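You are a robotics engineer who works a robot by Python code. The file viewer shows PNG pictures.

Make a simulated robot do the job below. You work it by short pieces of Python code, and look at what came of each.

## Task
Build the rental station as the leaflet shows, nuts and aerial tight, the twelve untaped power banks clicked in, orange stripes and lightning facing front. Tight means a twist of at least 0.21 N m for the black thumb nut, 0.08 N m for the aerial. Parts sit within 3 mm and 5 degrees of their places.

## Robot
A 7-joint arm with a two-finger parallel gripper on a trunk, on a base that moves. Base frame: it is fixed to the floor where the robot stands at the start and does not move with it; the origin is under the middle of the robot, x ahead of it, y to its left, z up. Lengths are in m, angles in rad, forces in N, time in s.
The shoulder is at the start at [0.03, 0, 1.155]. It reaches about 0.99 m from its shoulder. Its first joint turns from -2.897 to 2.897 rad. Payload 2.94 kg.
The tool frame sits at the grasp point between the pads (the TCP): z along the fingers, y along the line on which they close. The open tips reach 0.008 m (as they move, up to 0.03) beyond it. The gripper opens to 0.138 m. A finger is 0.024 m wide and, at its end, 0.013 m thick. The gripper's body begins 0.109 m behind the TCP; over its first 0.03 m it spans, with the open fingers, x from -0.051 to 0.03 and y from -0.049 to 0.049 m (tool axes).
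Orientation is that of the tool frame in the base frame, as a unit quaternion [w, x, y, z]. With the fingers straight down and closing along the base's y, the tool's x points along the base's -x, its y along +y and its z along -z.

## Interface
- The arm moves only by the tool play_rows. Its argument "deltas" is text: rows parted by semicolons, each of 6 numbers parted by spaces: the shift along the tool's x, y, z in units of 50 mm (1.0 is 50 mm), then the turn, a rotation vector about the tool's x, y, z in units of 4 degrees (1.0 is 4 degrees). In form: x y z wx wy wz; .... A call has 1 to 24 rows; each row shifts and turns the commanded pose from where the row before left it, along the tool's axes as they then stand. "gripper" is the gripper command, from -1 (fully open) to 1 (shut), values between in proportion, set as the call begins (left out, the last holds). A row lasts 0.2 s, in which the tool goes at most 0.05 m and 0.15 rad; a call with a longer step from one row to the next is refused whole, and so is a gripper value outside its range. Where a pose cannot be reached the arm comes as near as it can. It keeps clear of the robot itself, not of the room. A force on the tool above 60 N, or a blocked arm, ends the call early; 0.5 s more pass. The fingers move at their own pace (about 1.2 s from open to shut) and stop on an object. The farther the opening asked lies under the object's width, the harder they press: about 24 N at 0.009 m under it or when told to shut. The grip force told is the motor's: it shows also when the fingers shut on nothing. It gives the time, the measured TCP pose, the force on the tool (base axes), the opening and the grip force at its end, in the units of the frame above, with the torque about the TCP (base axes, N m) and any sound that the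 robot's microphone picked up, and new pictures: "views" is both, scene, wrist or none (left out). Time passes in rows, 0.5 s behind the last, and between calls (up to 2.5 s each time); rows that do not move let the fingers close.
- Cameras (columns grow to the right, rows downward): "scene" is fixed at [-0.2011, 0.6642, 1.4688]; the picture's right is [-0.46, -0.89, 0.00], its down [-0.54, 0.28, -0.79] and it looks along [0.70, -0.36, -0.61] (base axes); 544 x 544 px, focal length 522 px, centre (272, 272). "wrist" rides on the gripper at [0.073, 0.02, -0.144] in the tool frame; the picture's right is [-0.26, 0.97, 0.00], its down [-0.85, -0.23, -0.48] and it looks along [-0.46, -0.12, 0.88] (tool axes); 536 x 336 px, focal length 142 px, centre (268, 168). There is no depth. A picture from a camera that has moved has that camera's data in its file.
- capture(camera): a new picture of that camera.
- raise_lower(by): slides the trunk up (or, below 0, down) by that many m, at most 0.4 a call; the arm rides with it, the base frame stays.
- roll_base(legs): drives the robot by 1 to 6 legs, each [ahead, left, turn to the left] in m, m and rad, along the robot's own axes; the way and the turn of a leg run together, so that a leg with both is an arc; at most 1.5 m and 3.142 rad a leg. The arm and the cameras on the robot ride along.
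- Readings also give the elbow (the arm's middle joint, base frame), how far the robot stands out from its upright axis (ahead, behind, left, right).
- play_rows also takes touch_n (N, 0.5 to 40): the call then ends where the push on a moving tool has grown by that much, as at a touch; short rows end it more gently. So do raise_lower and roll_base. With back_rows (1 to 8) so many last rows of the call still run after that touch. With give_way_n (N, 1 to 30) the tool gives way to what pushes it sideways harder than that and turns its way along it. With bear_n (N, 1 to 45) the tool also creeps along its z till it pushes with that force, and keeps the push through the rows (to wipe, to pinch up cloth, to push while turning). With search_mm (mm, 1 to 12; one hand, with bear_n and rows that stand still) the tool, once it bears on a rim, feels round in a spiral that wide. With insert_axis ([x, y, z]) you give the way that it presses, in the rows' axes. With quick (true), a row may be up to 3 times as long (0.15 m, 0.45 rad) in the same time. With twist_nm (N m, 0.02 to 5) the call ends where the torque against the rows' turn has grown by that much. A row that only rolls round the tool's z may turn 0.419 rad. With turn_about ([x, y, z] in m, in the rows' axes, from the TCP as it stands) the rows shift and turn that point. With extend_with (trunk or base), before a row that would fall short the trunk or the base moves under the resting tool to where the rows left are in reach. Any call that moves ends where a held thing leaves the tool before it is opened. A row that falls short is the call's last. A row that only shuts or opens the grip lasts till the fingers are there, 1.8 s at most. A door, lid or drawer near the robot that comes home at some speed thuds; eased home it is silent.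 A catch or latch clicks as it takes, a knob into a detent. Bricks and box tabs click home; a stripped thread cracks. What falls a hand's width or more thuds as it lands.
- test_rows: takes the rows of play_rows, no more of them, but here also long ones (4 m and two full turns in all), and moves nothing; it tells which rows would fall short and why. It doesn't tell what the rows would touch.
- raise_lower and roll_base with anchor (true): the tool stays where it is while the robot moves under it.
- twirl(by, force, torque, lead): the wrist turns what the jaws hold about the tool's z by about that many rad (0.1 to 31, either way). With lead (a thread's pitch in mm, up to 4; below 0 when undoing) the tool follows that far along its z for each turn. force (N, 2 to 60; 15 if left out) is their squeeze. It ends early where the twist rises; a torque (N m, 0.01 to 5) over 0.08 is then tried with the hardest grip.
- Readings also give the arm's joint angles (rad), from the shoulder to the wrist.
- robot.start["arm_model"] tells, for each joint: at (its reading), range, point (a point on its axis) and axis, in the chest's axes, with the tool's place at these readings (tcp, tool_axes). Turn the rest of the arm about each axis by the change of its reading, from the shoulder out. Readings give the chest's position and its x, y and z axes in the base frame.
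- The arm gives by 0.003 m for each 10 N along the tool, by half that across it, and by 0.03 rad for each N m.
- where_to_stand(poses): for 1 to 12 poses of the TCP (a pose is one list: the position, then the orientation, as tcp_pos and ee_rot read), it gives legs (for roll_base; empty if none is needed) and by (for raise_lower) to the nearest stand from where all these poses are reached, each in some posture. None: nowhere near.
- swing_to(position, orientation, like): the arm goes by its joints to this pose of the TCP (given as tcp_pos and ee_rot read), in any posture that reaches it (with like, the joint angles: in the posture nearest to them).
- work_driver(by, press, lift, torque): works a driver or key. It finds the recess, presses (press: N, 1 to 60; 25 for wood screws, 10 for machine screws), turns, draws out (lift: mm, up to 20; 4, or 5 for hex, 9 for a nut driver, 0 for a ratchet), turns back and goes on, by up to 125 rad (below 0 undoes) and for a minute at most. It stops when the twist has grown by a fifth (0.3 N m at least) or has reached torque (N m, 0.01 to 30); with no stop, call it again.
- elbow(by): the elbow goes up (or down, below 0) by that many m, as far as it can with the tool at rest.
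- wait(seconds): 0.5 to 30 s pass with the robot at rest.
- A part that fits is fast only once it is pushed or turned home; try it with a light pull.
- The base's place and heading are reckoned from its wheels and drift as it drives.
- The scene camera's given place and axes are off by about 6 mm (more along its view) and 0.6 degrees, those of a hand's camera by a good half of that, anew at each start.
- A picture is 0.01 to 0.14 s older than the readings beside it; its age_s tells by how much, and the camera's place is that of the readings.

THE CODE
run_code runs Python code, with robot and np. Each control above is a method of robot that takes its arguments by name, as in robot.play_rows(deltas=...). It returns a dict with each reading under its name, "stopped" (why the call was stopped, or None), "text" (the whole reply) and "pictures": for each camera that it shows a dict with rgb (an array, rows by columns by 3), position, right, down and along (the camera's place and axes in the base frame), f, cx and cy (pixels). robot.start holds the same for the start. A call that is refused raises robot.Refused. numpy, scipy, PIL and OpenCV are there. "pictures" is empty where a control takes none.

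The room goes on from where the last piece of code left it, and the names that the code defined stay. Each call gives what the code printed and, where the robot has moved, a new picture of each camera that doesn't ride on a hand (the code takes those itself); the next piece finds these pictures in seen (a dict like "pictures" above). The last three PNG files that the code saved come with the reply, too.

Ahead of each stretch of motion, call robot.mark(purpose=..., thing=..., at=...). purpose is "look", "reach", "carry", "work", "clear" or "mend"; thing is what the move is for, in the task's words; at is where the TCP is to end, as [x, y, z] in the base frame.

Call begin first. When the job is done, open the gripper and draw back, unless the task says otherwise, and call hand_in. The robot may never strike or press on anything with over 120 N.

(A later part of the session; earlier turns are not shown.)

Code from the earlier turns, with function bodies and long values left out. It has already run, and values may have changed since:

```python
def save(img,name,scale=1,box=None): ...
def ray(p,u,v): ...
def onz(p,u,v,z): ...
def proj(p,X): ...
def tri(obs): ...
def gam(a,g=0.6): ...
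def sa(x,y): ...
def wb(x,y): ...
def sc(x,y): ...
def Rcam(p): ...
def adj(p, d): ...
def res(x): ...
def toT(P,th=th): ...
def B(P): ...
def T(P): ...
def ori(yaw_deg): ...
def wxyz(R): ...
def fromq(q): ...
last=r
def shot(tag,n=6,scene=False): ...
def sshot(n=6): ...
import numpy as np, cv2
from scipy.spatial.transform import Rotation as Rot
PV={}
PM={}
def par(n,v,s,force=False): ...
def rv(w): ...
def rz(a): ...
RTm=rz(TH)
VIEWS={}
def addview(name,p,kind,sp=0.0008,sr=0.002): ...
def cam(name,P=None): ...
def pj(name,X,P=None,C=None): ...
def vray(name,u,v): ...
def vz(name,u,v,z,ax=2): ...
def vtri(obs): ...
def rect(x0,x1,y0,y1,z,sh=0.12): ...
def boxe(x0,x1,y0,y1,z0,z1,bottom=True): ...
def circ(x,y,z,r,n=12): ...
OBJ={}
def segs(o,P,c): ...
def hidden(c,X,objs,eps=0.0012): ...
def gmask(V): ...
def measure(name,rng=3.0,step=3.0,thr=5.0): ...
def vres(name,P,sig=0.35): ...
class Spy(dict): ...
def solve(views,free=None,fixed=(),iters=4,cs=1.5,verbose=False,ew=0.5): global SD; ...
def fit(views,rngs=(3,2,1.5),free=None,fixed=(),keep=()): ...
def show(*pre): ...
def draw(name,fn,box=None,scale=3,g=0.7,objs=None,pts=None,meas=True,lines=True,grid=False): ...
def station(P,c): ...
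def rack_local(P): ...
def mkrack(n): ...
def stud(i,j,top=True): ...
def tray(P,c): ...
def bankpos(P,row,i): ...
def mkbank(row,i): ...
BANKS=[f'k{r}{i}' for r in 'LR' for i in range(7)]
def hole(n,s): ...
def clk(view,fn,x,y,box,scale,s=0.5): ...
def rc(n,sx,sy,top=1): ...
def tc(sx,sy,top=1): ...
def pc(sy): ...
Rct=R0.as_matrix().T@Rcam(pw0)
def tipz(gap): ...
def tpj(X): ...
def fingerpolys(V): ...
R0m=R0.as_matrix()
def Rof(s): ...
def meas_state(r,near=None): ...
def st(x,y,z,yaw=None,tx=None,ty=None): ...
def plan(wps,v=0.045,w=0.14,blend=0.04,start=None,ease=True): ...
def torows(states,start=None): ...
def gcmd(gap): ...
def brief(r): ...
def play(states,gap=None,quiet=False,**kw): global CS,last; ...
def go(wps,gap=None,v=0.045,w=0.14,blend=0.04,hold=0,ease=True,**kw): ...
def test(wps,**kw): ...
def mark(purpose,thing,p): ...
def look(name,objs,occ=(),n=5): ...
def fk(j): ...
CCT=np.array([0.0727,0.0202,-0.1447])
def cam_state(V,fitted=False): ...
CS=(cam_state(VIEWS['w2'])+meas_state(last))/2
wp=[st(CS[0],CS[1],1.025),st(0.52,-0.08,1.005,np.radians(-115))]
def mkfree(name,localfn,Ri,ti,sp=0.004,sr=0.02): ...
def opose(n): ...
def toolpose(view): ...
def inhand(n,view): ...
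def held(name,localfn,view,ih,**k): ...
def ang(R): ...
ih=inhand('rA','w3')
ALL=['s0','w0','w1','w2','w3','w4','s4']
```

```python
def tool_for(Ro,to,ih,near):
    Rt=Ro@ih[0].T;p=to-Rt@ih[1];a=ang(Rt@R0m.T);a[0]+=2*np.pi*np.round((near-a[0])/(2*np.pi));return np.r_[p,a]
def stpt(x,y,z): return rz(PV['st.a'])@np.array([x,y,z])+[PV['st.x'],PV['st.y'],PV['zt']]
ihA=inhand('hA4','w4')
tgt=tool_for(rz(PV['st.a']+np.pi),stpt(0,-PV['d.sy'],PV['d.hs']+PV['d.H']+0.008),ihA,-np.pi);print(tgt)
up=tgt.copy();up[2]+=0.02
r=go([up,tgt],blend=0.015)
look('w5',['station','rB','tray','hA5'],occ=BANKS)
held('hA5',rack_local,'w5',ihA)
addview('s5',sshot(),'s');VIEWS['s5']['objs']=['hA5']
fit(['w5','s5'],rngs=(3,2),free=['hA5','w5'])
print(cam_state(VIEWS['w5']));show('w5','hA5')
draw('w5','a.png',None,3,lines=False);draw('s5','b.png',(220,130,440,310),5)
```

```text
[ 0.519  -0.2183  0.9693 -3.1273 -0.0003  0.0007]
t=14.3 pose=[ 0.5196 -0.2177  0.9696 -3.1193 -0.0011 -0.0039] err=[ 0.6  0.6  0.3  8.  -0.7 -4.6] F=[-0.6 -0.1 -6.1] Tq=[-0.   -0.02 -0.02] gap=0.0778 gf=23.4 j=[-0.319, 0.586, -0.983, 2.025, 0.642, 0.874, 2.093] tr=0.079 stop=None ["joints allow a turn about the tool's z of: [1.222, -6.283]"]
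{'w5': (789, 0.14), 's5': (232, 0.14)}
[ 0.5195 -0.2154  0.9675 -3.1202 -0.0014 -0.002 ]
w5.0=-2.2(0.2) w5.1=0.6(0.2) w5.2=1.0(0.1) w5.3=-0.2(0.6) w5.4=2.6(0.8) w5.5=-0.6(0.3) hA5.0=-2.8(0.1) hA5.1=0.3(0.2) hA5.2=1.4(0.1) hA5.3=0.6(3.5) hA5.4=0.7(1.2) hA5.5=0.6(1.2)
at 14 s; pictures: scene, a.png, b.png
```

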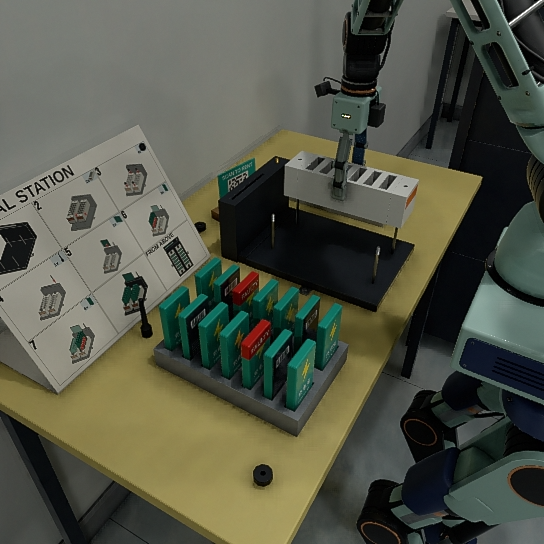

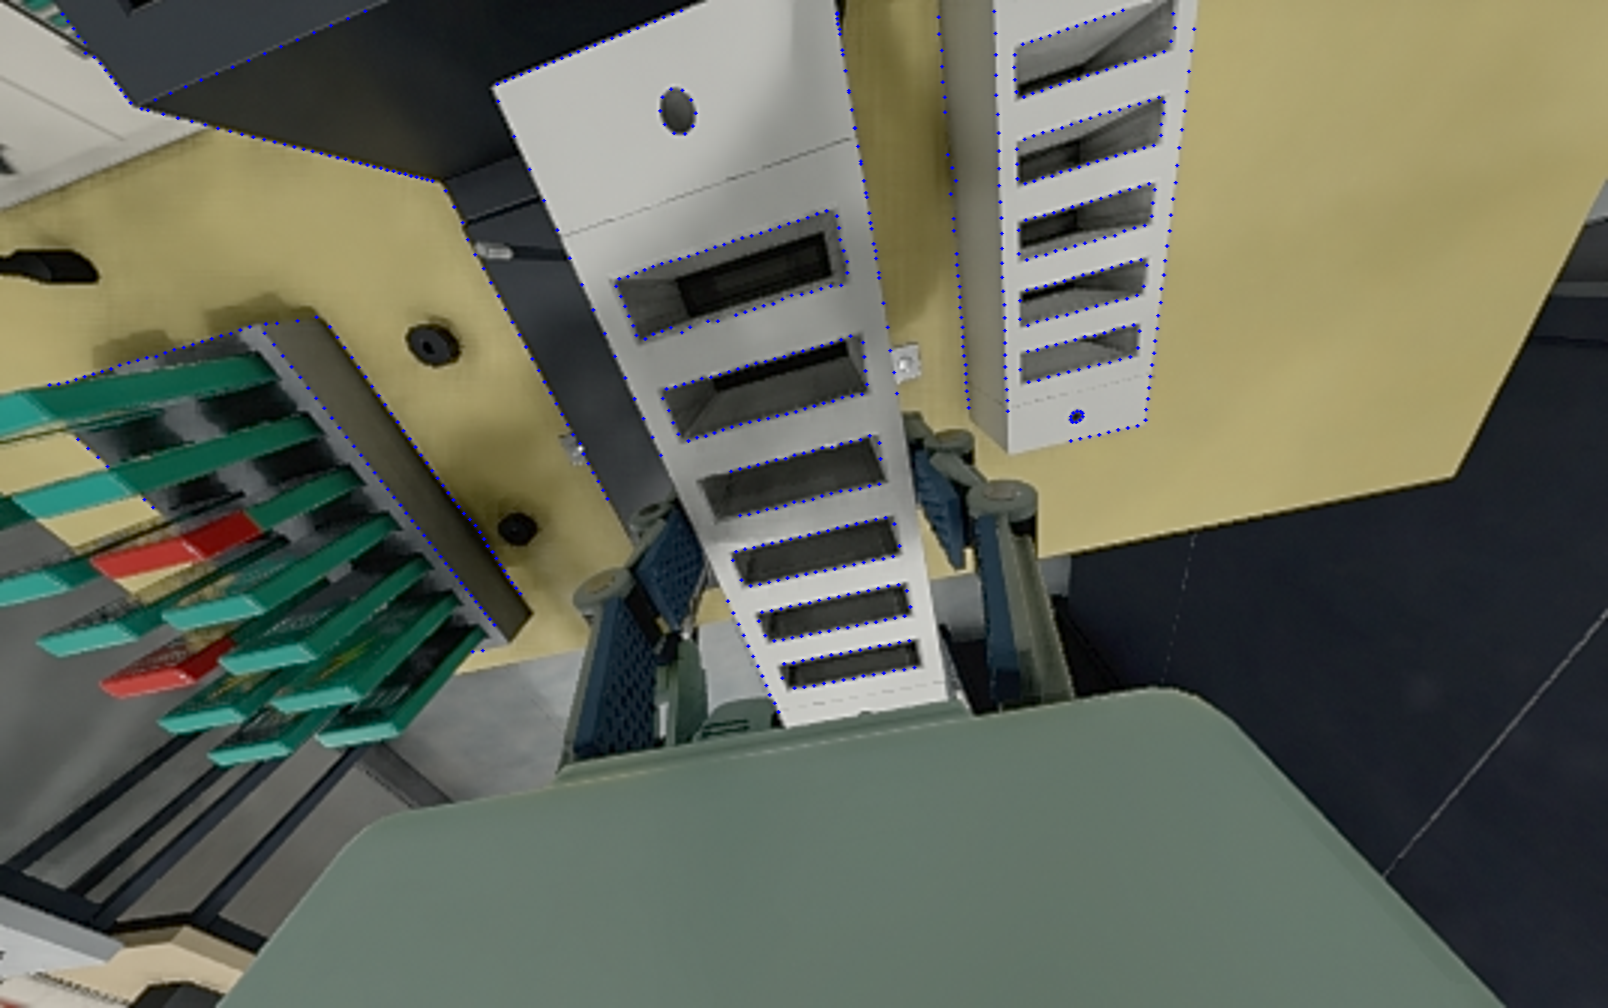

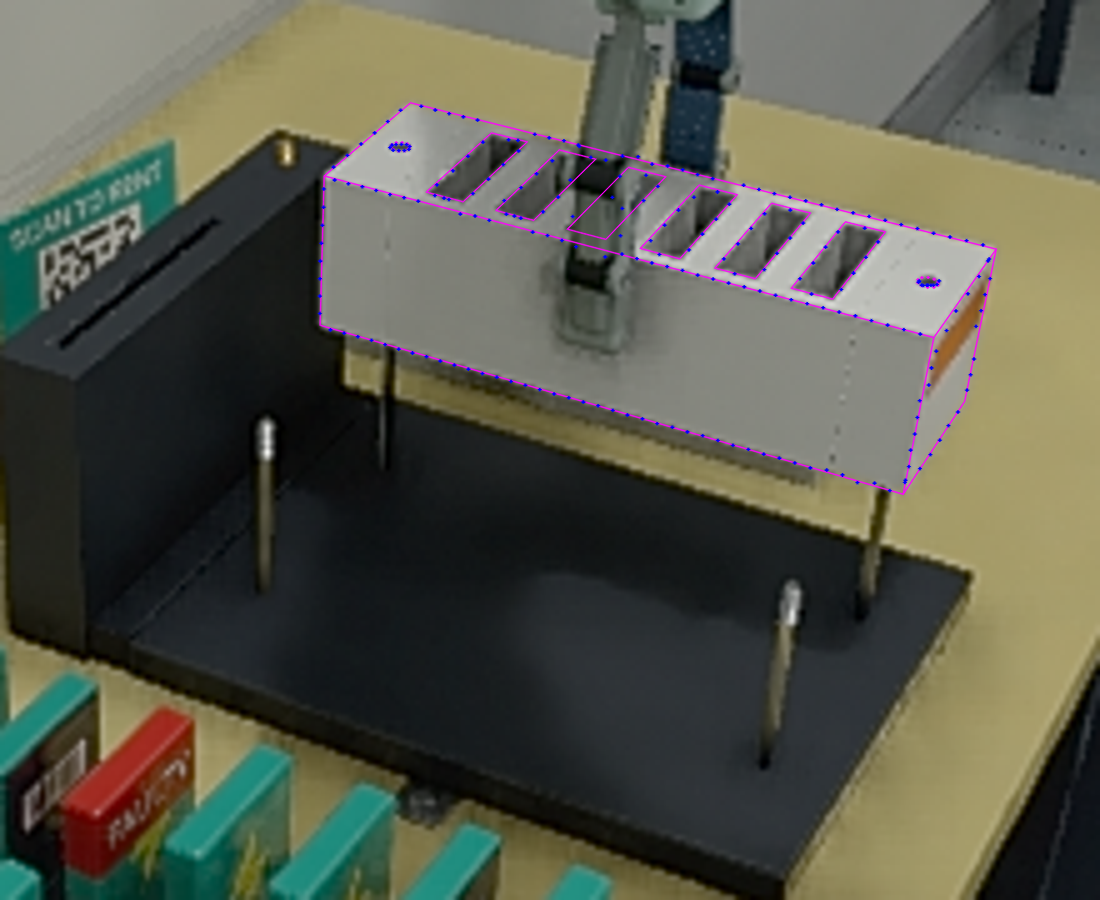

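```python
clk('w5',stud(1,1),481,247,(0,0),3,0.7)
VIEWS['s5']['polys']=[[(330,130),(367,130),(367,170),(348,170),(347,202),(330,202)]]
ALL+=['w5','s5']
fit(ALL,rngs=(2,1.5))
show('he','sc','zt','st.','d.s','d.h','d.p','d.L','d.H','w1','w2','w3','w4','w5')
def rackerr(n,side):
    R,t=opose(n);out=[]
    for s in (-1,1):
        h=[R@np.array([k*PV['d.sx'],0,-PV['d.H']])+t for k in (-1,1)];S=stud(s,side)(PV);h=min(h,key=lambda q:np.linalg.norm(q-S));out.append((h-S)*1000)
    print('hole-stud mm front',out[0].round(1),'back',out[1].round(1),'ang',ang(R),'st.a',PV['st.a']);return out
rackerr('hA5',-1);print(inhand('hA5','w5')[1],ang(R0m@inhand('hA5','w5')[0]))
allst=[stud(i,j,t)(PV) for i in (-1,1) for j in (-1,1) for t in (0,1)]
draw('w5','a.png',(140,50,220,110),14,0.5,pts=allst,meas=False);draw('w4','b.png',(300,80,380,170),12,0.45,pts=allst,meas=False);draw('s0','c.png',(260,180,410,295),9,0.6,pts=allst,meas=False)
```

```text
{'s0': (1538, 0.11), 'w0': (734, 0.13), 'w1': (973, 0.14), 'w2': (1280, 0.15), 'w3': (368, 0.13), 'w4': (573, 0.12), 's4': (229, 0.1), 'w5': (795, 0.13), 's5': (199, 0.11)}
he0=0.7(0.5) sc0=2.2(1.7) he1=1.9(1.0) sc1=1.7(1.5) he2=0.6(1.6) sc2=-9.3(1.9) he3=-2.3(1.1) sc3=-10.3(0.5) he4=0.4(1.4) sc4=2.6(1.8) he5=-0.4(2.1) sc5=-8.1(1.4) zt=803.2(1.8) st.x=517.3(0.6) st.y=-163.5(0.5) st.a=9.8(2.2) d.sx=112.8(0.2) d.sy=55.8(0.3) d.hs=103.8(0.6) d.hp=17.9(0.2) d.pw=114.2(0.2) d.pf=-144.3(0.4) d.hw=139.0(0.3) d.slx=185.0(0.0) d.sly=35.0(0.0) d.sll=60.0(0.0) d.slw=2.5(0.0) d.L=127.7(0.2) d.H=69.3(0.2) d.p=30.9(0.1) w1.0=0.0(0.7) w1.1=-0.6(0.7) w1.2=-0.5(0.5) w1.3=-0.1(1.1) w1.4=2.4(1.3) w1.5=0.1(1.0) w2.0=-0.1(0.7) w2.1=0.4(0.6) w2.2=-0.3(0.4) w2.3=0.9(1.1) w2.4=0.1(1.2) w2.5=0.2(1.0) w3.0=-0.1(0.8) w3.1=-0.4(0.6) w3.2=0.1(0.6) w3.3=-1.1(1.7) w3.4=-0.2(1.9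) w3.5=-0.5(1.8) w4.0=0.7(0.6) w4.1=0.0(0.6) w4.2=0.1(0.4) w4.3=-0.9(1.2) w4.4=0.6(1.3) w4.5=-1.9(1.1) w5.0=-0.7(0.7) w5.1=0.2(0.7) w5.2=0.7(0.4) w5.3=-0.1(1.1) w5.4=1.7(1.3) w5.5=-0.2(1.1)
hole-stud mm front [-2.4  2.5  7.4] back [-2.5  4.4  7.7] ang [-3.1234 -0.0012 -0.0015] st.a 0.009801801691765574
[-0.0032  0.0006 -0.0155] [-0.003  -0.0003  0.0012]
at 14 s; pictures: a.png, b.png, c.png
```

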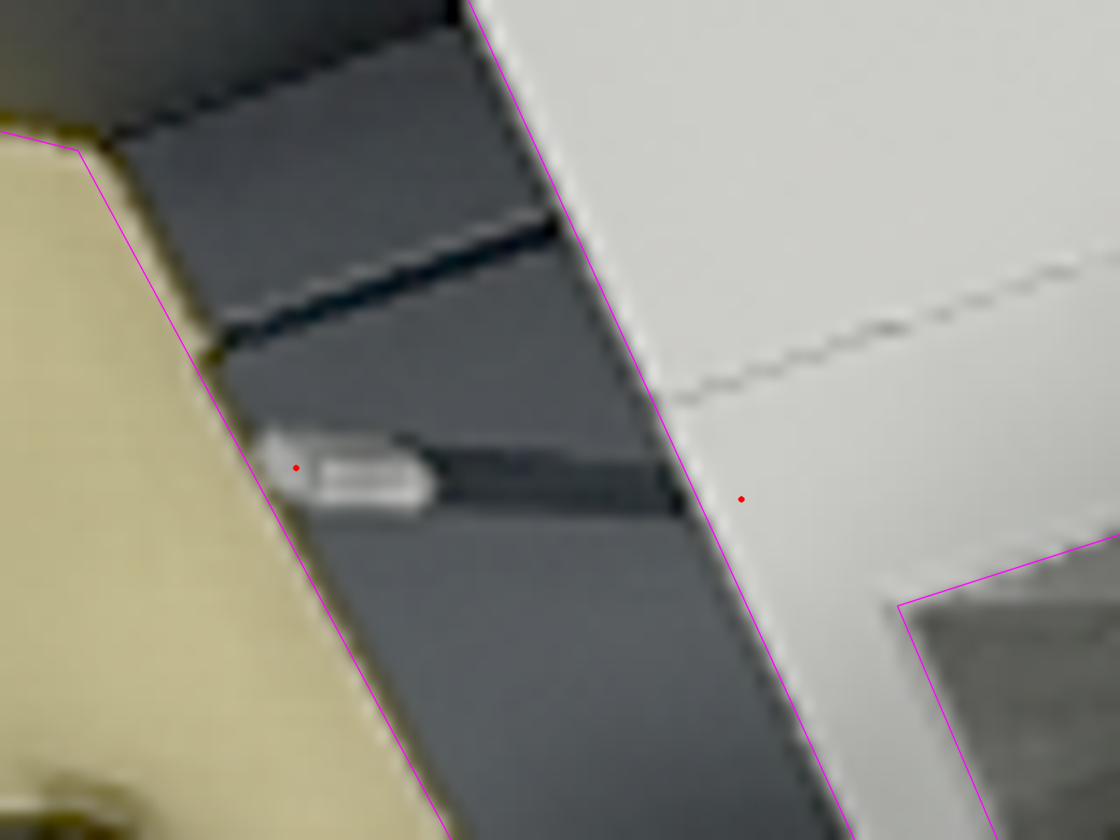

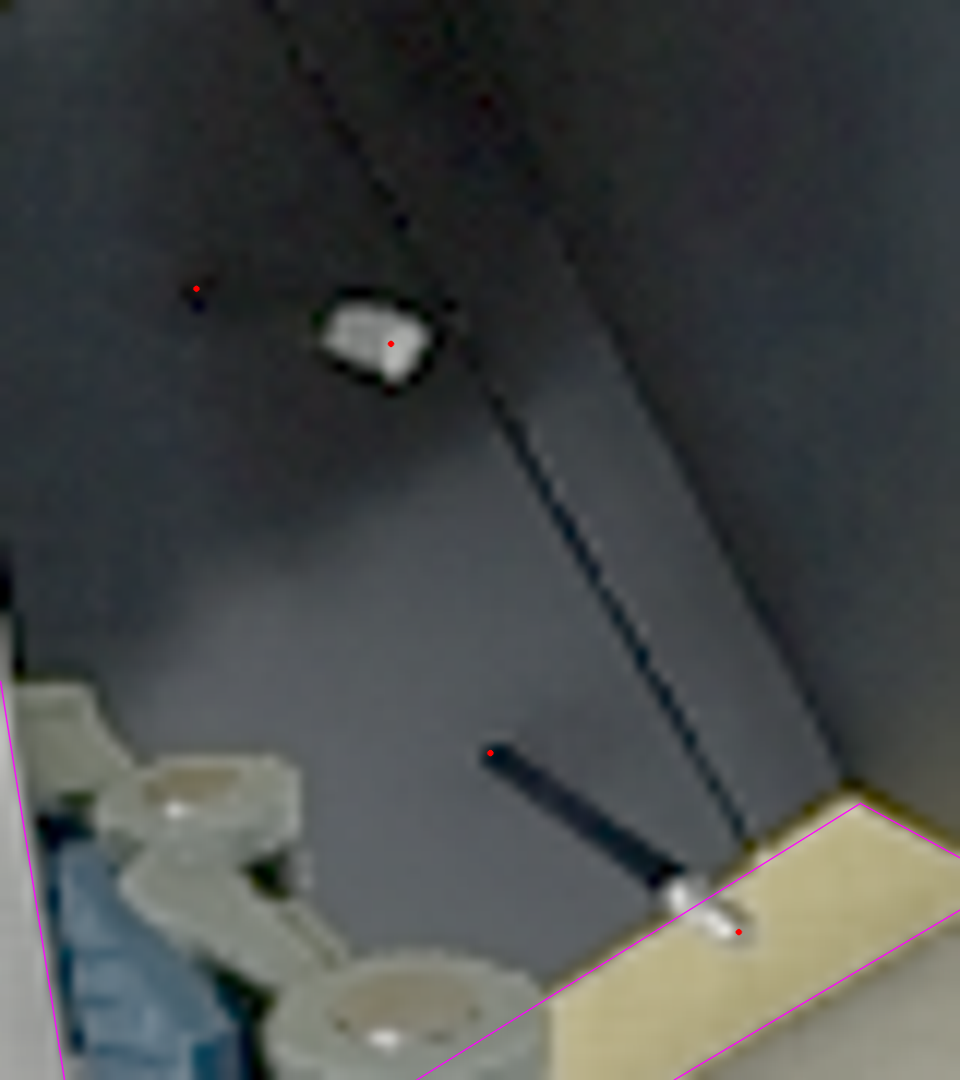

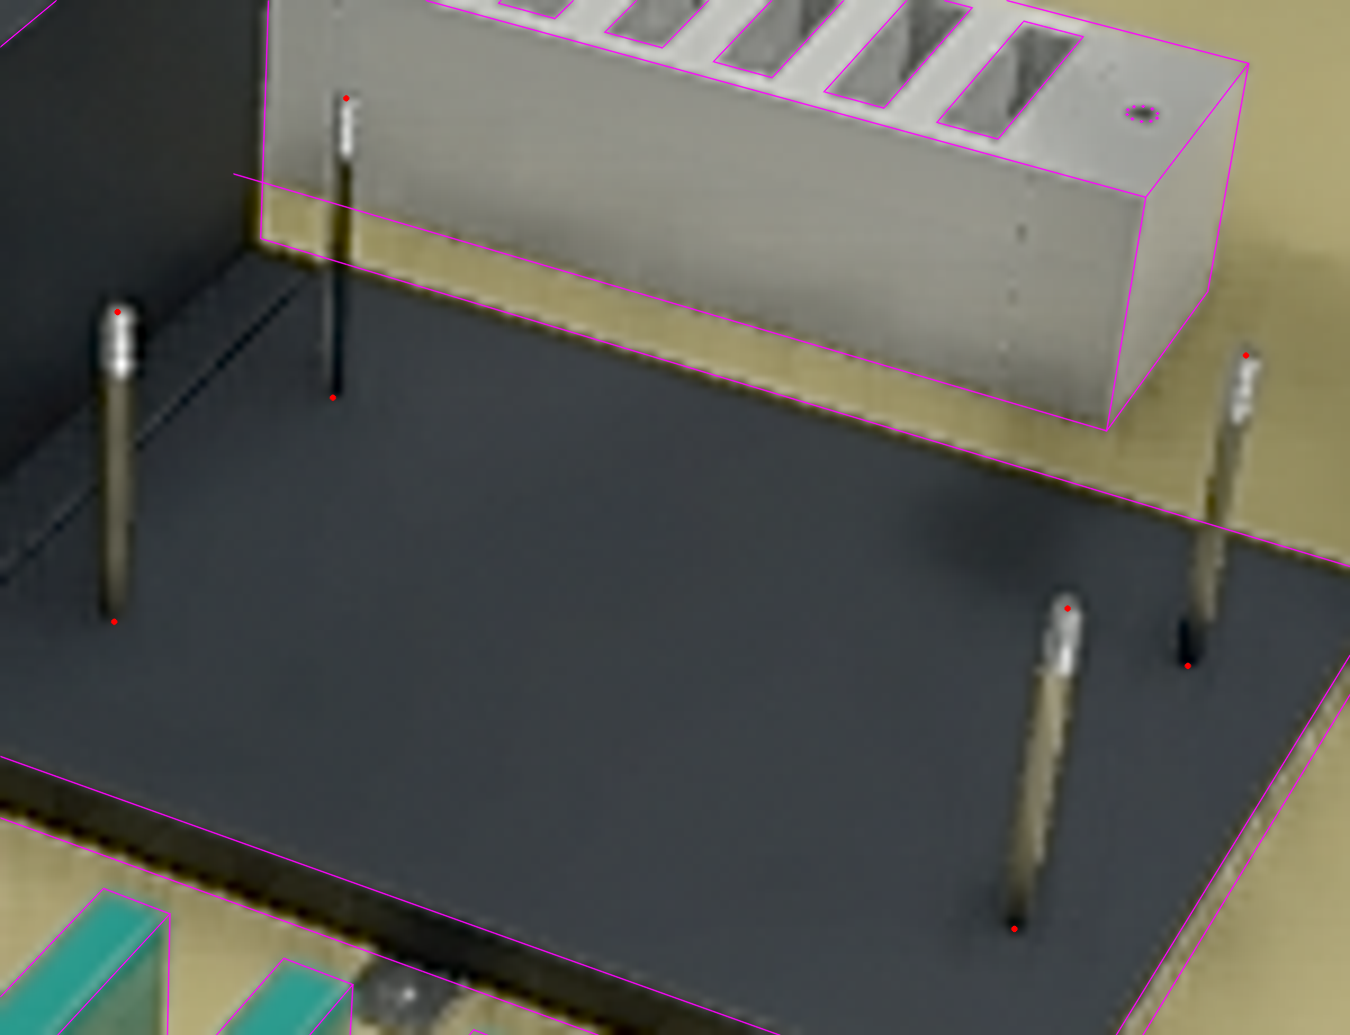

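```python
def edgeres(name,o):
    V=VIEWS[name];C=cam(name);out=[]
    for oo,idx,ts,m,nr,w in V['meas']:
        if oo!=o: continue
        E=segs(o,PV,C[1]);X=E[idx,0]+(E[idx,1]-E[idx,0])*ts[:,None];r=((m-pj(name,X,C=C))*nr).sum(1)
        for i in np.unique(idx):
            if (idx==i).sum()>3: out.append(f"{i}:{np.median(r[idx==i]):+.2f}({(idx==i).sum()})")
    print(name,o,' '.join(out))
for v in ALL: edgeres(v,'station')
edgeres('w5','hA5');edgeres('s5','hA5');edgeres('w5','rB');edgeres('w5','tray')
draw('w5','a.png',(140,50,220,110),14,1.0,pts=allst)
print(VIEWS['w5']['im'][88,153:168].round())
```

```text
s0 station 0:-0.26(21) 1:-0.00(16) 2:-0.01(40) 5:-0.15(14) 7:-0.13(37) 8:+0.39(40) 10:-0.11(8) 11:-0.14(17) 13:-0.05(22) 14:+0.01(4) 15:+0.02(21)
w0 station 0:-0.56(25) 1:+0.28(24) 2:-0.11(23) 5:-0.11(6) 7:+0.05(26)
w1 station 0:+0.04(24) 2:-0.07(31) 7:-0.23(33) 8:-0.05(35) 11:+0.28(5) 13:-0.02(20) 15:+0.03(19)
w2 station 2:+0.07(12) 5:+0.02(18) 7:+0.01(15) 8:+0.36(10) 10:-0.47(9) 11:+0.08(20) 13:-0.03(22) 14:-0.07(6) 15:+0.03(15)
w3 station 
w4 station 5:-0.05(16) 7:-0.38(12) 8:+0.27(13) 10:-0.02(13) 11:-0.01(23) 12:+0.12(8) 13:-0.01(38) 14:+0.12(15) 15:+0.09(37)
s4 station 
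w5 station 2:+0.49(17) 5:-0.15(4) 7:+0.01(27) 10:+0.11(33) 14:+0.16(13) 15:+0.19(15)
s5 station 
w5 hA5 0:+0.03(27) 2:-0.15(14) 3:+0.12(23) 32:-0.39(6) 33:+0.22(22) 34:+0.41(6) 35:-0.20(24) 36:-0.00(4) 37:+0.03(20) 38:+0.11(5) 39:+0.04(21) 41:+0.37(16) 43:+0.26(16) 45:+0.24(16) 47:+0.15(17) 49:+0.07(15) 51:+0.16(15) 53:+0.07(13) 55:+0.02(14)
s5 hA5 0:-0.01(32) 1:+0.35(5) 2:+0.08(24) 3:+0.15(6) 4:+0.07(39) 5:+0.03(6) 8:-0.16(8) 10:-0.15(9) 11:-0.25(8) 33:+0.06(4) 35:-0.27(4) 49:+0.11(4) 51:-0.27(4) 53:+0.08(4) 55:-0.15(4)
w5 rB 0:-0.07(27) 2:-0.17(27) 3:-0.08(8) 6:-0.05(29) 33:+0.19(12) 35:-0.09(11) 37:-0.01(13) 39:-0.05(12) 41:-0.05(14) 43:+0.21(13) 44:-0.31(4) 45:-0.10(15) 47:-0.12(15) 48:-0.12(4) 49:+0.01(12) 50:+0.53(4) 51:-0.00(16)
w5 tray 0:-0.01(37) 1:-0.10(23) 2:-0.13(6) 4:-0.03(36) 10:-0.06(4)
[[138. 128.  75.]
 [139. 127.  75.]
 [138. 126.  74.]
 [134. 121.  70.]
 [134. 122.  71.]
 [134. 122.  72.]
 [142. 131.  88.]
 [ 92.  85.  55.]
 [ 28.  26.  12.]
 [ 27.  29.  25.]
 [ 28.  31.  32.]
 [ 28.  32.  34.]
 [ 28.  32.  34.]
 [ 28.  31.  33.]
 [ 28.  31.  33.]]
at 14 s; pictures: a.png
```

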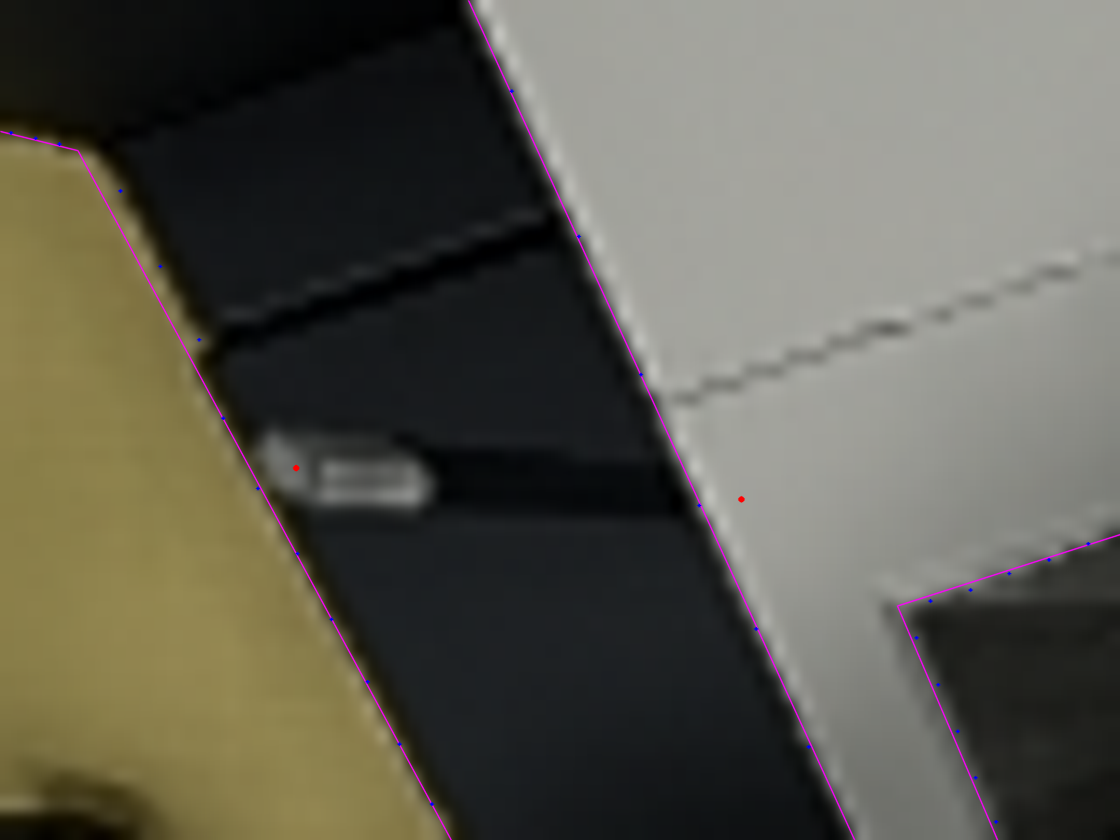

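```python
par('d.ww',0.113,0.003);par('d.wy',0,0.001)
for k,v in [('d.slx',0.185),('d.sly',0.035),('d.sll',0.06),('d.slw',0.003)]: PV[k]=PM[k]=v
def station(P,c):
    R=rz(P['st.a']);t=np.array([P['st.x'],P['st.y'],P['zt']]);w=P['d.pw'];ww=P['d.ww'];wy=P['d.wy'];hp=P['d.hp'];hw=P['d.hw'];pf,w1,w2=P['d.pf'],P['d.w1'],P['d.w2'];A=lambda *a:np.array(a)
    e=[(A(pf,-w,hp),A(pf,w,hp)),(A(pf,-w,0),A(pf,w,0))]
    for s in (-1,1):
        y=s*w;yy=s*ww+wy
        e+=[(A(pf,y,hp),A(0.142,y,hp)),(A(pf,y,0),A(0.142,y,0)),(A(pf,y,0),A(pf,y,hp)),(A(w1,yy,hp),A(w1,yy,hw)),(A(w2,yy,0),A(w2,yy,hw))]
    e+=rect(w1,w2,wy-ww,wy+ww,hw)
    return R,t,e,[(pf,0.144,-w,w,0,hp),(0.144,w1,wy-ww,wy+ww,0,hp),(w1,w2,wy-ww,wy+ww,0,hw)]
OBJ['station']=station
fit(ALL,rngs=(2,1.5))
show('he','zt','st.','d.s','d.h','d.p','d.w','d.L','d.H','w1','w2','w3','w4','w5')
e=rackerr('hA5',-1)
for v in ALL: edgeres(v,'station')
```

```text
{'s0': (1540, 0.11), 'w0': (732, 0.13), 'w1': (964, 0.14), 'w2': (1282, 0.16), 'w3': (368, 0.13), 'w4': (561, 0.1), 's4': (229, 0.1), 'w5': (798, 0.13), 's5': (199, 0.11)}
he0=0.6(0.5) he1=1.9(1.0) he2=0.6(1.6) he3=-2.2(1.1) he4=0.5(1.4) he5=-0.5(2.1) zt=803.3(1.8) st.x=517.4(0.6) st.y=-163.7(0.5) st.a=9.2(2.3) d.sx=112.8(0.2) d.sy=55.8(0.3) d.hs=103.7(0.6) d.hp=17.9(0.2) d.pw=114.2(0.2) d.pf=-144.4(0.4) d.w1=164.8(0.4) d.w2=204.6(0.5) d.hw=138.9(0.3) d.slx=185.0(0.0) d.sly=35.0(0.0) d.sll=60.0(0.0) d.slw=3.0(0.0) d.L=127.7(0.2) d.H=69.3(0.2) d.p=30.9(0.1) w1.0=0.0(0.7) w1.1=-0.7(0.7) w1.2=-0.5(0.5) w1.3=-0.1(1.1) w1.4=2.4(1.3) w1.5=-0.0(1.0) w2.0=-0.1(0.7) w2.1=0.4(0.6) w2.2=-0.3(0.4) w2.3=0.9(1.1) w2.4=0.0(1.2) w2.5=0.1(1.0) w3.0=-0.1(0.8) w3.1=-0.4(0.6) w3.2=0.1(0.6) w3.3=-1.2(1.7) w3.4=-0.2(1.9) w3.5=-0.5(1.8) w4.0=0.7(0.6) w4.1=0.1(0.6) w4.2=0.0(0.4) w4.3=-1.0(1.2) w4.4=0.8(1.3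) w4.5=-1.8(1.1) w5.0=-0.7(0.7) w5.1=0.2(0.7) w5.2=0.7(0.4) w5.3=-0.2(1.1) w5.4=1.5(1.3) w5.5=-0.2(1.1) d.ww=114.2(0.3) d.wy=0.5(0.3)
hole-stud mm front [-2.4  2.6  7.5] back [-2.5  4.6  7.8] ang [-3.1233 -0.0012 -0.0017] st.a 0.009239747654348825
s0 station 0:-0.26(21) 1:+0.02(16) 2:-0.03(39) 5:-0.14(14) 7:-0.15(40) 8:+0.35(40) 10:-0.05(8) 11:-0.07(17) 13:-0.03(22) 14:-0.05(4) 15:+0.01(21)
w0 station 0:-0.57(25) 1:+0.28(24) 2:-0.13(22) 5:-0.05(6) 7:+0.02(26)
w1 station 0:+0.05(24) 2:-0.10(29) 7:-0.26(31) 8:-0.09(30) 11:+0.35(5) 13:+0.01(20) 15:+0.00(19)
w2 station 2:+0.07(11) 5:+0.00(18) 7:-0.17(15) 8:+0.23(13) 10:-0.44(9) 11:+0.13(20) 13:-0.03(22) 14:-0.11(6) 15:+0.05(15)
w3 station 
w4 station 5:-0.08(16) 7:-0.56(10) 8:+0.16(8) 10:+0.05(13) 11:+0.01(23) 12:+0.17(8) 13:+0.02(38) 14:+0.07(14) 15:+0.06(37)
s4 station 
w5 station 2:+0.39(20) 5:-0.01(6) 7:-0.10(26) 10:+0.12(33) 14:+0.08(13) 15:+0.18(15)
s5 station
at 14 s; pictures: none, as the robot has not moved
```

```python
def align_rack(n,side,dz):
    e=rackerr(n,side);m=(e[0]+e[1])/2000;dyaw=(e[1][1]-e[0][1])/1000/(2*PV['d.sx'])
    s=CS.copy();s[0]-=m[0];s[1]-=m[1];s[2]+=dz-m[2];s[3]-=dyaw;return s
def recheck(k,ih,localfn,objs,occ,polys=None,scene=True):
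    look(f'w{k}',list(objs)+[f'h{k}'],occ=occ);held(f'h{k}',localfn,f'w{k}',ih);vs=[f'w{k}']
    if scene:
        addview(f's{k}',sshot(),'s');VIEWS[f's{k}']['objs']=[f'h{k}'];VIEWS[f's{k}']['occ']=[o for o in objs];VIEWS[f's{k}']['polys']=polys or [];vs.append(f's{k}')
    fit(vs,rngs=(3,2,1.5),free=[f'h{k}.',f'w{k}.']);show(f'w{k}.')
ihA=inhand('hA5','w5')
r=go([align_rack('hA5',-1,0.003)],hold=1)
recheck(6,ihA,rack_local,['station','rB','tray'],BANKS,[[(330,130),(367,130),(367,172),(348,172),(347,205),(330,205)]])
e=rackerr('h6',-1);print(cam_state(VIEWS['w6']))
```

```text
hole-stud mm front [-2.4  2.6  7.5] back [-2.5  4.6  7.8] ang [-3.1233 -0.0012 -0.0017] st.a 0.009239747654348825
t=14.9 pose=[ 0.5209 -0.2212  0.9629 -3.1314 -0.0006 -0.0019] err=[-0.5  0.7 -1.7  4.9 -0.2 -2.6] F=[-0.2 -0.1 -6. ] Tq=[ 0.02 -0.01 -0.01] gap=0.0778 gf=23.6 j=[-0.302, 0.602, -0.972, 2.016, 0.66, 0.869, 2.093] tr=0.079 stop=None ["joints allow a turn about the tool's z of: [1.222, -6.283]"]
{'w6': (781, 0.13), 's6': (196, 0.1)}
w6.0=-1.1(0.2) w6.1=0.6(0.2) w6.2=0.6(0.1) w6.3=-1.5(0.6) w6.4=1.2(0.8) w6.5=-2.8(0.3)
hole-stud mm front [-0.3  0.4  2.5] back [-0.3 -0.5  3. ] ang [-3.1362 -0.0011 -0.0023] st.a 0.009239747654348825
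[ 0.522  -0.2195  0.9627 -3.1311  0.0002 -0.0024]
at 15 s; pictures: scene
```

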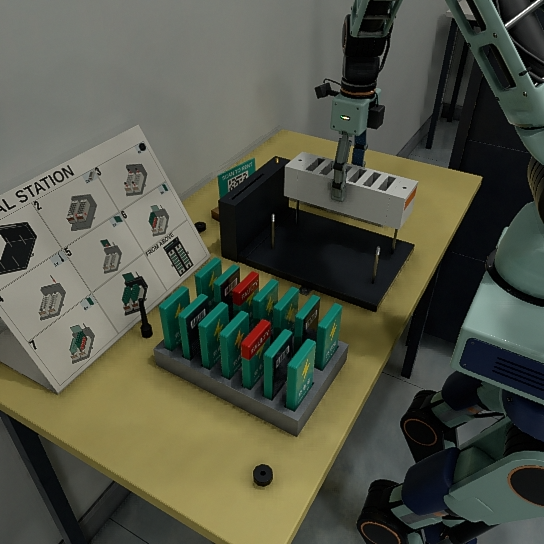

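```python
z0=CS[2]
s=[st(CS[0]+0.0003,CS[1],z0-d,CS[3]+0.002) for d in (0.003,0.006,0.010,0.02,0.04,0.06,0.08,0.086,0.089,0.092)]
r=play(s,touch_n=5)
print(z0-CS[2])
```

```text
t=19.6 pose=[ 0.524  -0.2214  0.8766 -3.1339  0.      0.    ] err=[ 2.2  0.5  4.   0.4  0.3 -0.7] F=[ 0.2  0.3 -5.8] Tq=[ 0.02 -0.    0.01] gap=0.0778 gf=23.5 j=[-0.161, 0.754, -0.785, 2.037, 0.843, 0.707, 1.957] tr=0.078 stop=stopped in row 10: the force on the tool changed by as much as was asked; the commanded pose now lies on the row's line, as far along as the tool got ["joints allow a turn about the tool's z of: [1.222, -6.283]", "stopped in row 10: the force on the tool changed by as much as was asked; the commanded pose now lies on the row's line, as far along as the tool got"]
0.0880339270098961
at 20 s; pictures: scene
```

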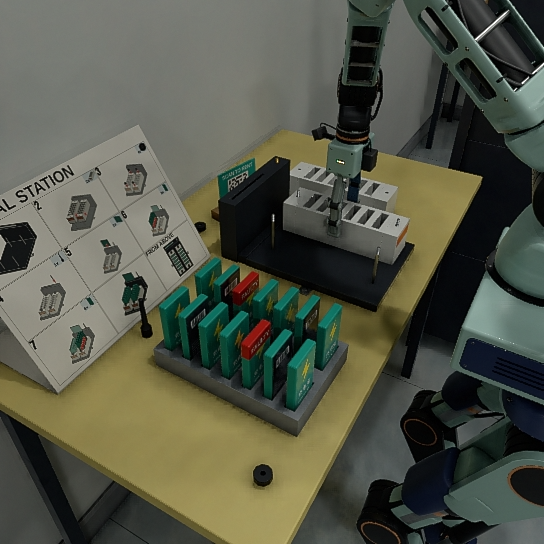

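```python
import re
def play(states,gap=None,quiet=False,**kw):
    global CS,last
    for i in range(0,len(states),24):
        ch=states[i:i+24];k=dict(kw);prev=CS.copy()
        if gap is not None and i==0: k['gripper']=gcmd(gap)
        r=robot.play_rows(deltas=torows(ch),**k);last=r;CS=np.array(ch[-1])
        if r['stopped']:
            m=meas_state(r,CS[3]);g=re.search(r'row (\d+)',r['stopped'])
            if g and "row's line" in r['stopped']:
                n=int(g.group(1))-1;a=prev if n==0 else np.array(ch[n-1]);b=np.array(ch[n]);d=b-a;w=np.array([1,1,1,.1,.1,.1])**2
                CS=a+d*(((m-a)*d*w).sum()/max(1e-12,(d*d*w).sum()))
            else: CS=m
        elif 'bear_n' in kw or 'give_way_n' in kw: CS=meas_state(r,CS[3])
        if not quiet or r['stopped']: brief(r)
        if r['stopped']: break
    return r
_b=brief
def brief(r):
    m=meas_state(r,CS[3]);e=(m-CS)*1000
    ex=[l for l in r['text'].split('\n') if l.split(':')[0] not in ('time_s','tcp_pos','ee_rot','wrist_force','wrist_torque','finger_gap','gripper_force','joint angles','elbow','trunk travel left (down, up)','robot x, y, heading','stands out','chest position','chest axes',"joints allow a turn about the tool's z of")]
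    print(f"t={r['time_s']} pose={m.round(4)} err={e.round(1)} F={(RTm.T@np.array(r['wrist_force'])).round(1)} Tq={(RTm.T@np.array(r['wrist_torque'])).round(2)} gap={r['finger_gap']} gf={r['gripper_force']} j={r['joint angles']} tr={r['trunk travel left (down, up)'][1]} allow={r.get('joints allow a turn about the tool'+chr(39)+'s z of')} {ex}")
CS=np.r_[s[-1][:2],CS[2],s[-1][3:]]
recheck(7,ihA,rack_local,['station','rB','tray'],BANKS,[[(326,130),(365,130),(365,200),(345,200),(344,238),(326,238)]])
e=rackerr('h7',-1);print(cam_state(VIEWS['w7']),opose('h7')[1][2]-PV['zt']-PV['d.hp']-PV['d.H'])
draw('w7','a.png',None,3,lines=False,meas=False)
```

```text
{'w7': (773, 0.15), 's7': (200, 0.12)}
w7.0=-0.6(0.2) w7.1=1.0(0.2) w7.2=-0.5(0.1) w7.3=-0.8(0.4) w7.4=0.9(0.9) w7.5=-0.4(0.4)
hole-stud mm front [  0.9   0.1 -84. ] back [  0.9  -0.8 -83.5] ang [-3.1365 -0.0012 -0.002 ] st.a 0.009239747654348825
[ 0.5227 -0.2201  0.8774 -3.1336 -0.0003 -0.002 ] 0.002006747345927512
at 20 s; pictures: a.png
```

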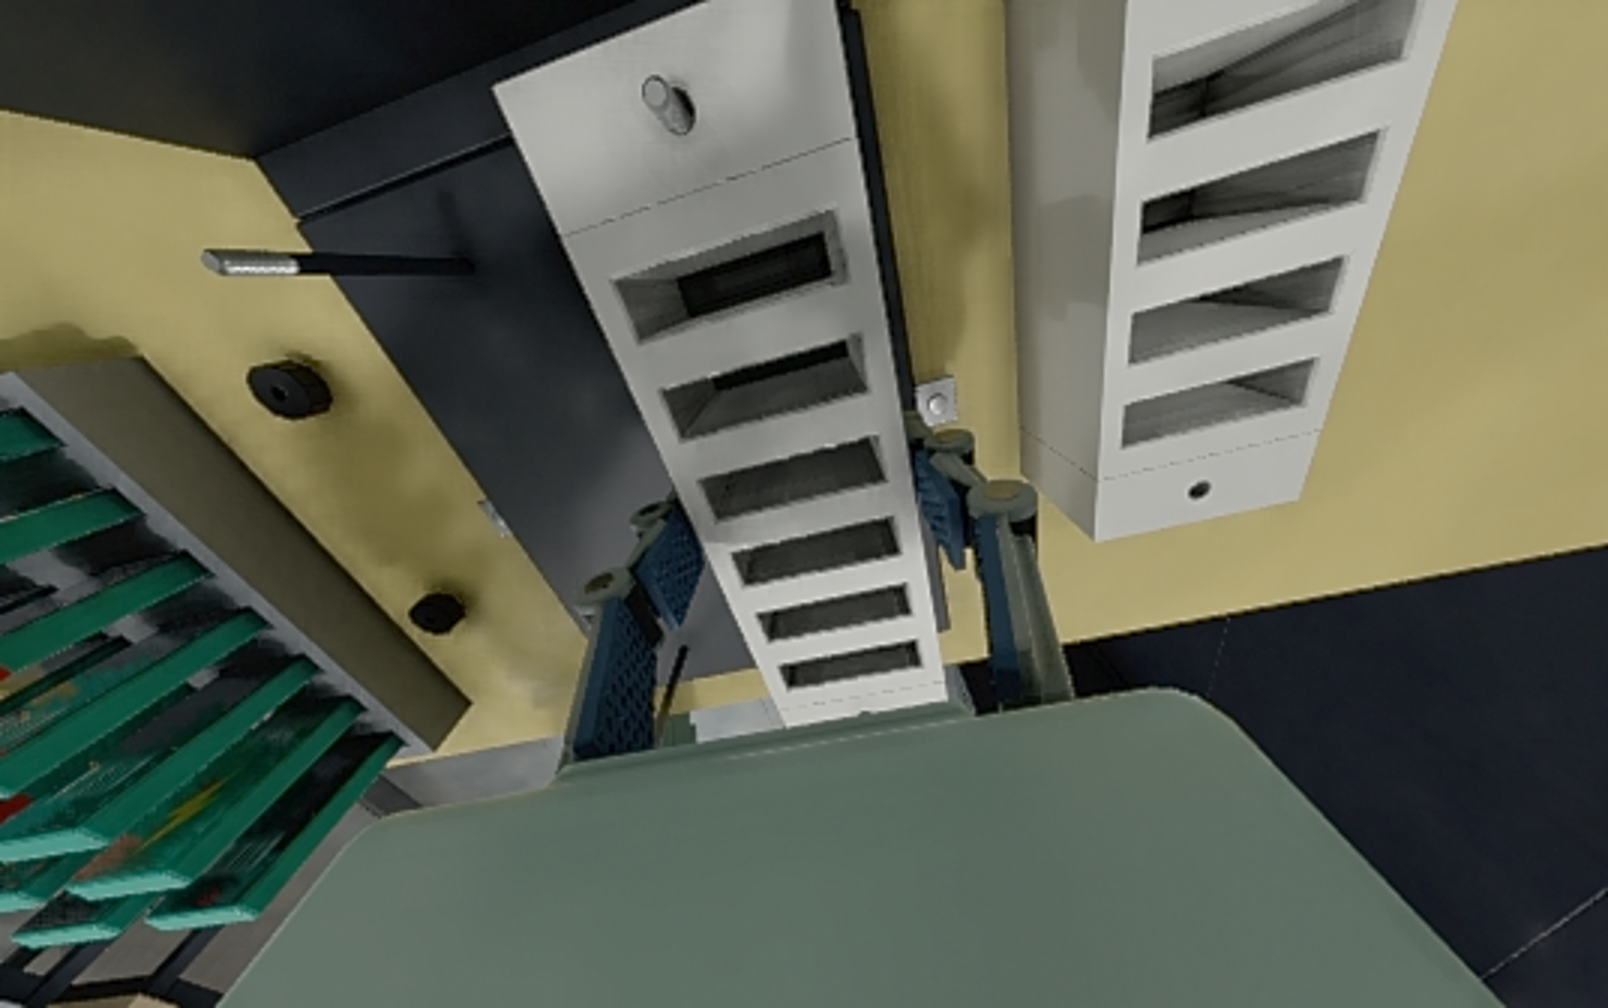

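```python
clk('w7',stud(1,-1),655,91,(0,0),3,0.4);clk('w7',stud(1,1),212,261,(0,0),3,0.5);clk('w7',stud(1,1,0),468,266,(0,0),3,0.6)
ALL+=['w6','s6','w7','s7'];fit(ALL,rngs=(1.5,));show('he','zt','st.','d.s','d.h','rB')
r=go([st(CS[0],CS[1],CS[2]-0.0022)],hold=1)
mark('clear','rack',[CS[0],CS[1],0.94])
r=play([CS,CS],gap=0.104)
mark('reach','rack',[PV['rB.x'],PV['rB.y'],0.858])
ya=PV['rB.a']-np.pi
r=go([st(CS[0],CS[1],0.955),st(PV['rB.x'],PV['rB.y'],0.955,ya,0,0),st(PV['rB.x'],PV['rB.y'],0.858,ya,0,0)],blend=0.035)
look('w8',['station','rB'],occ=[]);print(cam_state(VIEWS['w8']))
draw('w8','a.png',None,3,meas=False)
```

```text
{'s0': (1540, 0.12), 'w0': (733, 0.13), 'w1': (963, 0.13), 'w2': (1279, 0.16), 'w3': (368, 0.14), 'w4': (561, 0.11), 's4': (229, 0.1), 'w5': (799, 0.13), 's5': (201, 0.11), 'w6': (781, 0.12), 's6': (196, 0.09), 'w7': (780, 0.14), 's7': (200, 0.1)}
he0=0.6(0.5) he1=2.2(0.8) he2=0.7(1.4) he3=-2.4(0.9) he4=0.8(1.3) he5=-0.2(1.9) zt=803.1(1.5) st.x=517.9(0.5) st.y=-163.9(0.4) st.a=9.7(2.2) d.sx=112.9(0.2) d.sy=55.9(0.2) d.hs=104.7(0.4) d.hp=18.0(0.2) d.hw=139.1(0.3) d.slx=185.0(0.0) d.sly=35.0(0.0) d.sll=60.0(0.0) d.slw=3.0(0.0) rB.x=593.3(0.8) rB.y=-369.4(0.7) rB.a=13.0(2.3)
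t=20.0 pose=[ 0.524  -0.2214  0.8765 -3.1339  0.0014 -0.0025] err=[ 2.2  0.5  2.1  0.4  1.7 -3.2] F=[ 0.   0.  -1.6] Tq=[ 0.08 -0.04  0.17] gap=0.0778 gf=23.7 j=[-0.159, 0.756, -0.784, 2.035, 0.843, 0.709, 1.957] tr=0.078 allow=[1.222, -6.283] []
t=21.4 pose=[ 0.5222 -0.2206  0.8759 -3.1339  0.0019 -0.0006] err=[ 0.5  1.3  1.5  0.4  2.3 -1.3] F=[-0.6 -0.2  1. ] Tq=[0.02 0.05 0.02] gap=0.1035 gf=0.1 j=[-0.155, 0.759, -0.78, 2.035, 0.846, 0.705, 1.953] tr=0.078 allow=[1.222, -6.283] ['mean force: [-0.31, 0.33, 1.43]']
t=23.4 pose=[ 0.593  -0.3698  0.8598 -3.1256 -0.0019  0.0005] err=[-0.3 -0.4  1.8  2.9 -1.9  0.5] F=[ 0.4  0.4 -1.1] Tq=[-0.02 -0.01 -0.01] gap=0.1035 gf=0.0 j=[0.183, 1.04, -0.747, 1.473, 0.799, 0.951, 1.962] tr=0.078 allow=[1.222, -6.109] []
[ 0.5923 -0.3691  0.8589 -3.1252 -0.0008  0.0024]
at 23 s; pictures: scene, a.png
```

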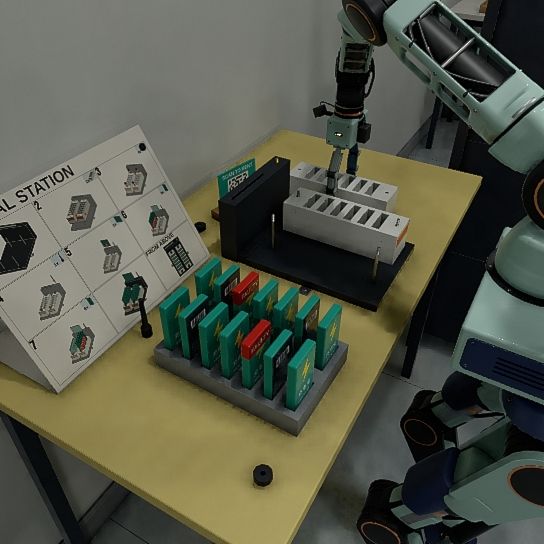

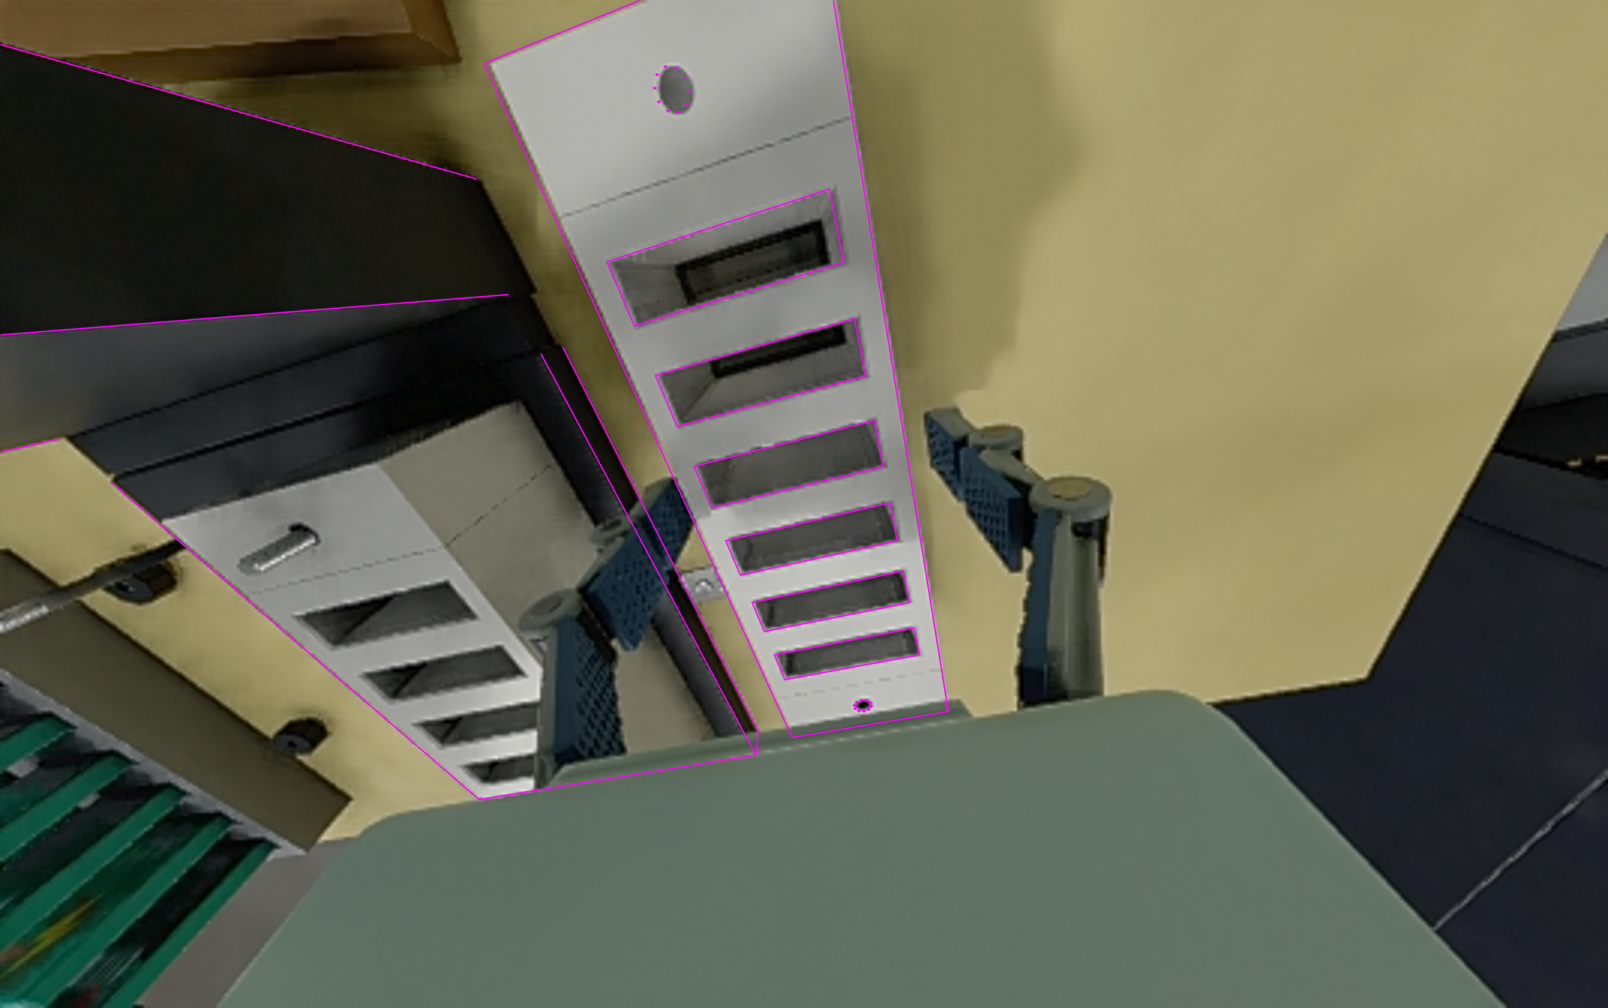

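```python
par('rR.x',0.5185,0.002);par('rR.y',-0.2198,0.002);par('rR.a',0.006,0.01);par('rR.z',0,0.001)
def mkplaced(n):
    def f(P,c): return (rz(P[n+'.a']),np.array([P[n+'.x'],P[n+'.y'],P['zt']+P['d.hp']+P['d.H']+P[n+'.z']]),*rack_local(P))
    return f
OBJ['rR']=mkplaced('rR')
VIEWS['w8']['objs']=['station','rB','rR'];fit(['w8'],rngs=(2,1.5),free=['w8.','rR.']);show('w8','rR')
r=play([CS],gap=0.0)
ihB=inhand('rB','w8');print(ihB[1])
mark('carry','rack',[0.5174,-0.108,0.877])
r=go([st(CS[0],CS[1],1.03),st(0.535,-0.19,1.02,np.radians(-55))],blend=0.012,w=0.145)
recheck(9,ihB,rack_local,['station','rR','tray'],BANKS,scene=False)
ihB=inhand('h9','w9');print(ihB[1],ang(R0m@ihB[0]))
draw('w9','a.png',None,3,meas=False)
```

```text
{'w8': (635, 0.18)}
w8.0=0.1(0.1) w8.1=1.1(0.1) w8.2=0.8(0.1) w8.3=-3.5(0.7) w8.4=-0.4(0.9) w8.5=0.5(0.6) rR.x=518.7(0.1) rR.y=-219.5(0.4) rR.a=8.5(2.3) rR.z=0.8(0.3)
t=24.6 pose=[ 0.5941 -0.3707  0.8596 -3.1256 -0.0025 -0.0014] err=[ 0.8 -1.2  1.6  2.9 -2.5 -1.4] F=[-0.8  1.1 -0.1] Tq=[-0.24 -0.21 -0.01] gap=0.0779 gf=23.9 j=[0.182, 1.037, -0.747, 1.478, 0.799, 0.946, 1.962] tr=0.078 allow=[1.222, -6.109] ['mean force: [0.12, -0.56, 0.1]']
[ 0.0008  0.0009 -0.0128]
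t=29.1 pose=[ 0.5356 -0.1885  1.0209 -0.9625 -0.0029  0.0028] err=[ 0.6  1.5  0.9 -2.6 -2.9  2.8] F=[ 0.4  0.4 -4.6] Tq=[-0.04  0.    0.  ] gap=0.0779 gf=23.9 j=[-0.028, 0.328, -0.492, 1.967, 0.192, 0.894, 0.398] tr=0.078 allow=[3.316, -3.665] []
{'w9': (444, 0.14)}
w9.0=-0.5(0.5) w9.1=0.3(0.5) w9.2=-0.2(0.3) w9.3=-0.5(1.4) w9.4=0.6(1.4) w9.5=-1.2(1.0)
[ 0.0009  0.0006 -0.0121] [ 3.1371 -0.0057 -0.0014]
at 29 s; pictures: scene, a.png
```

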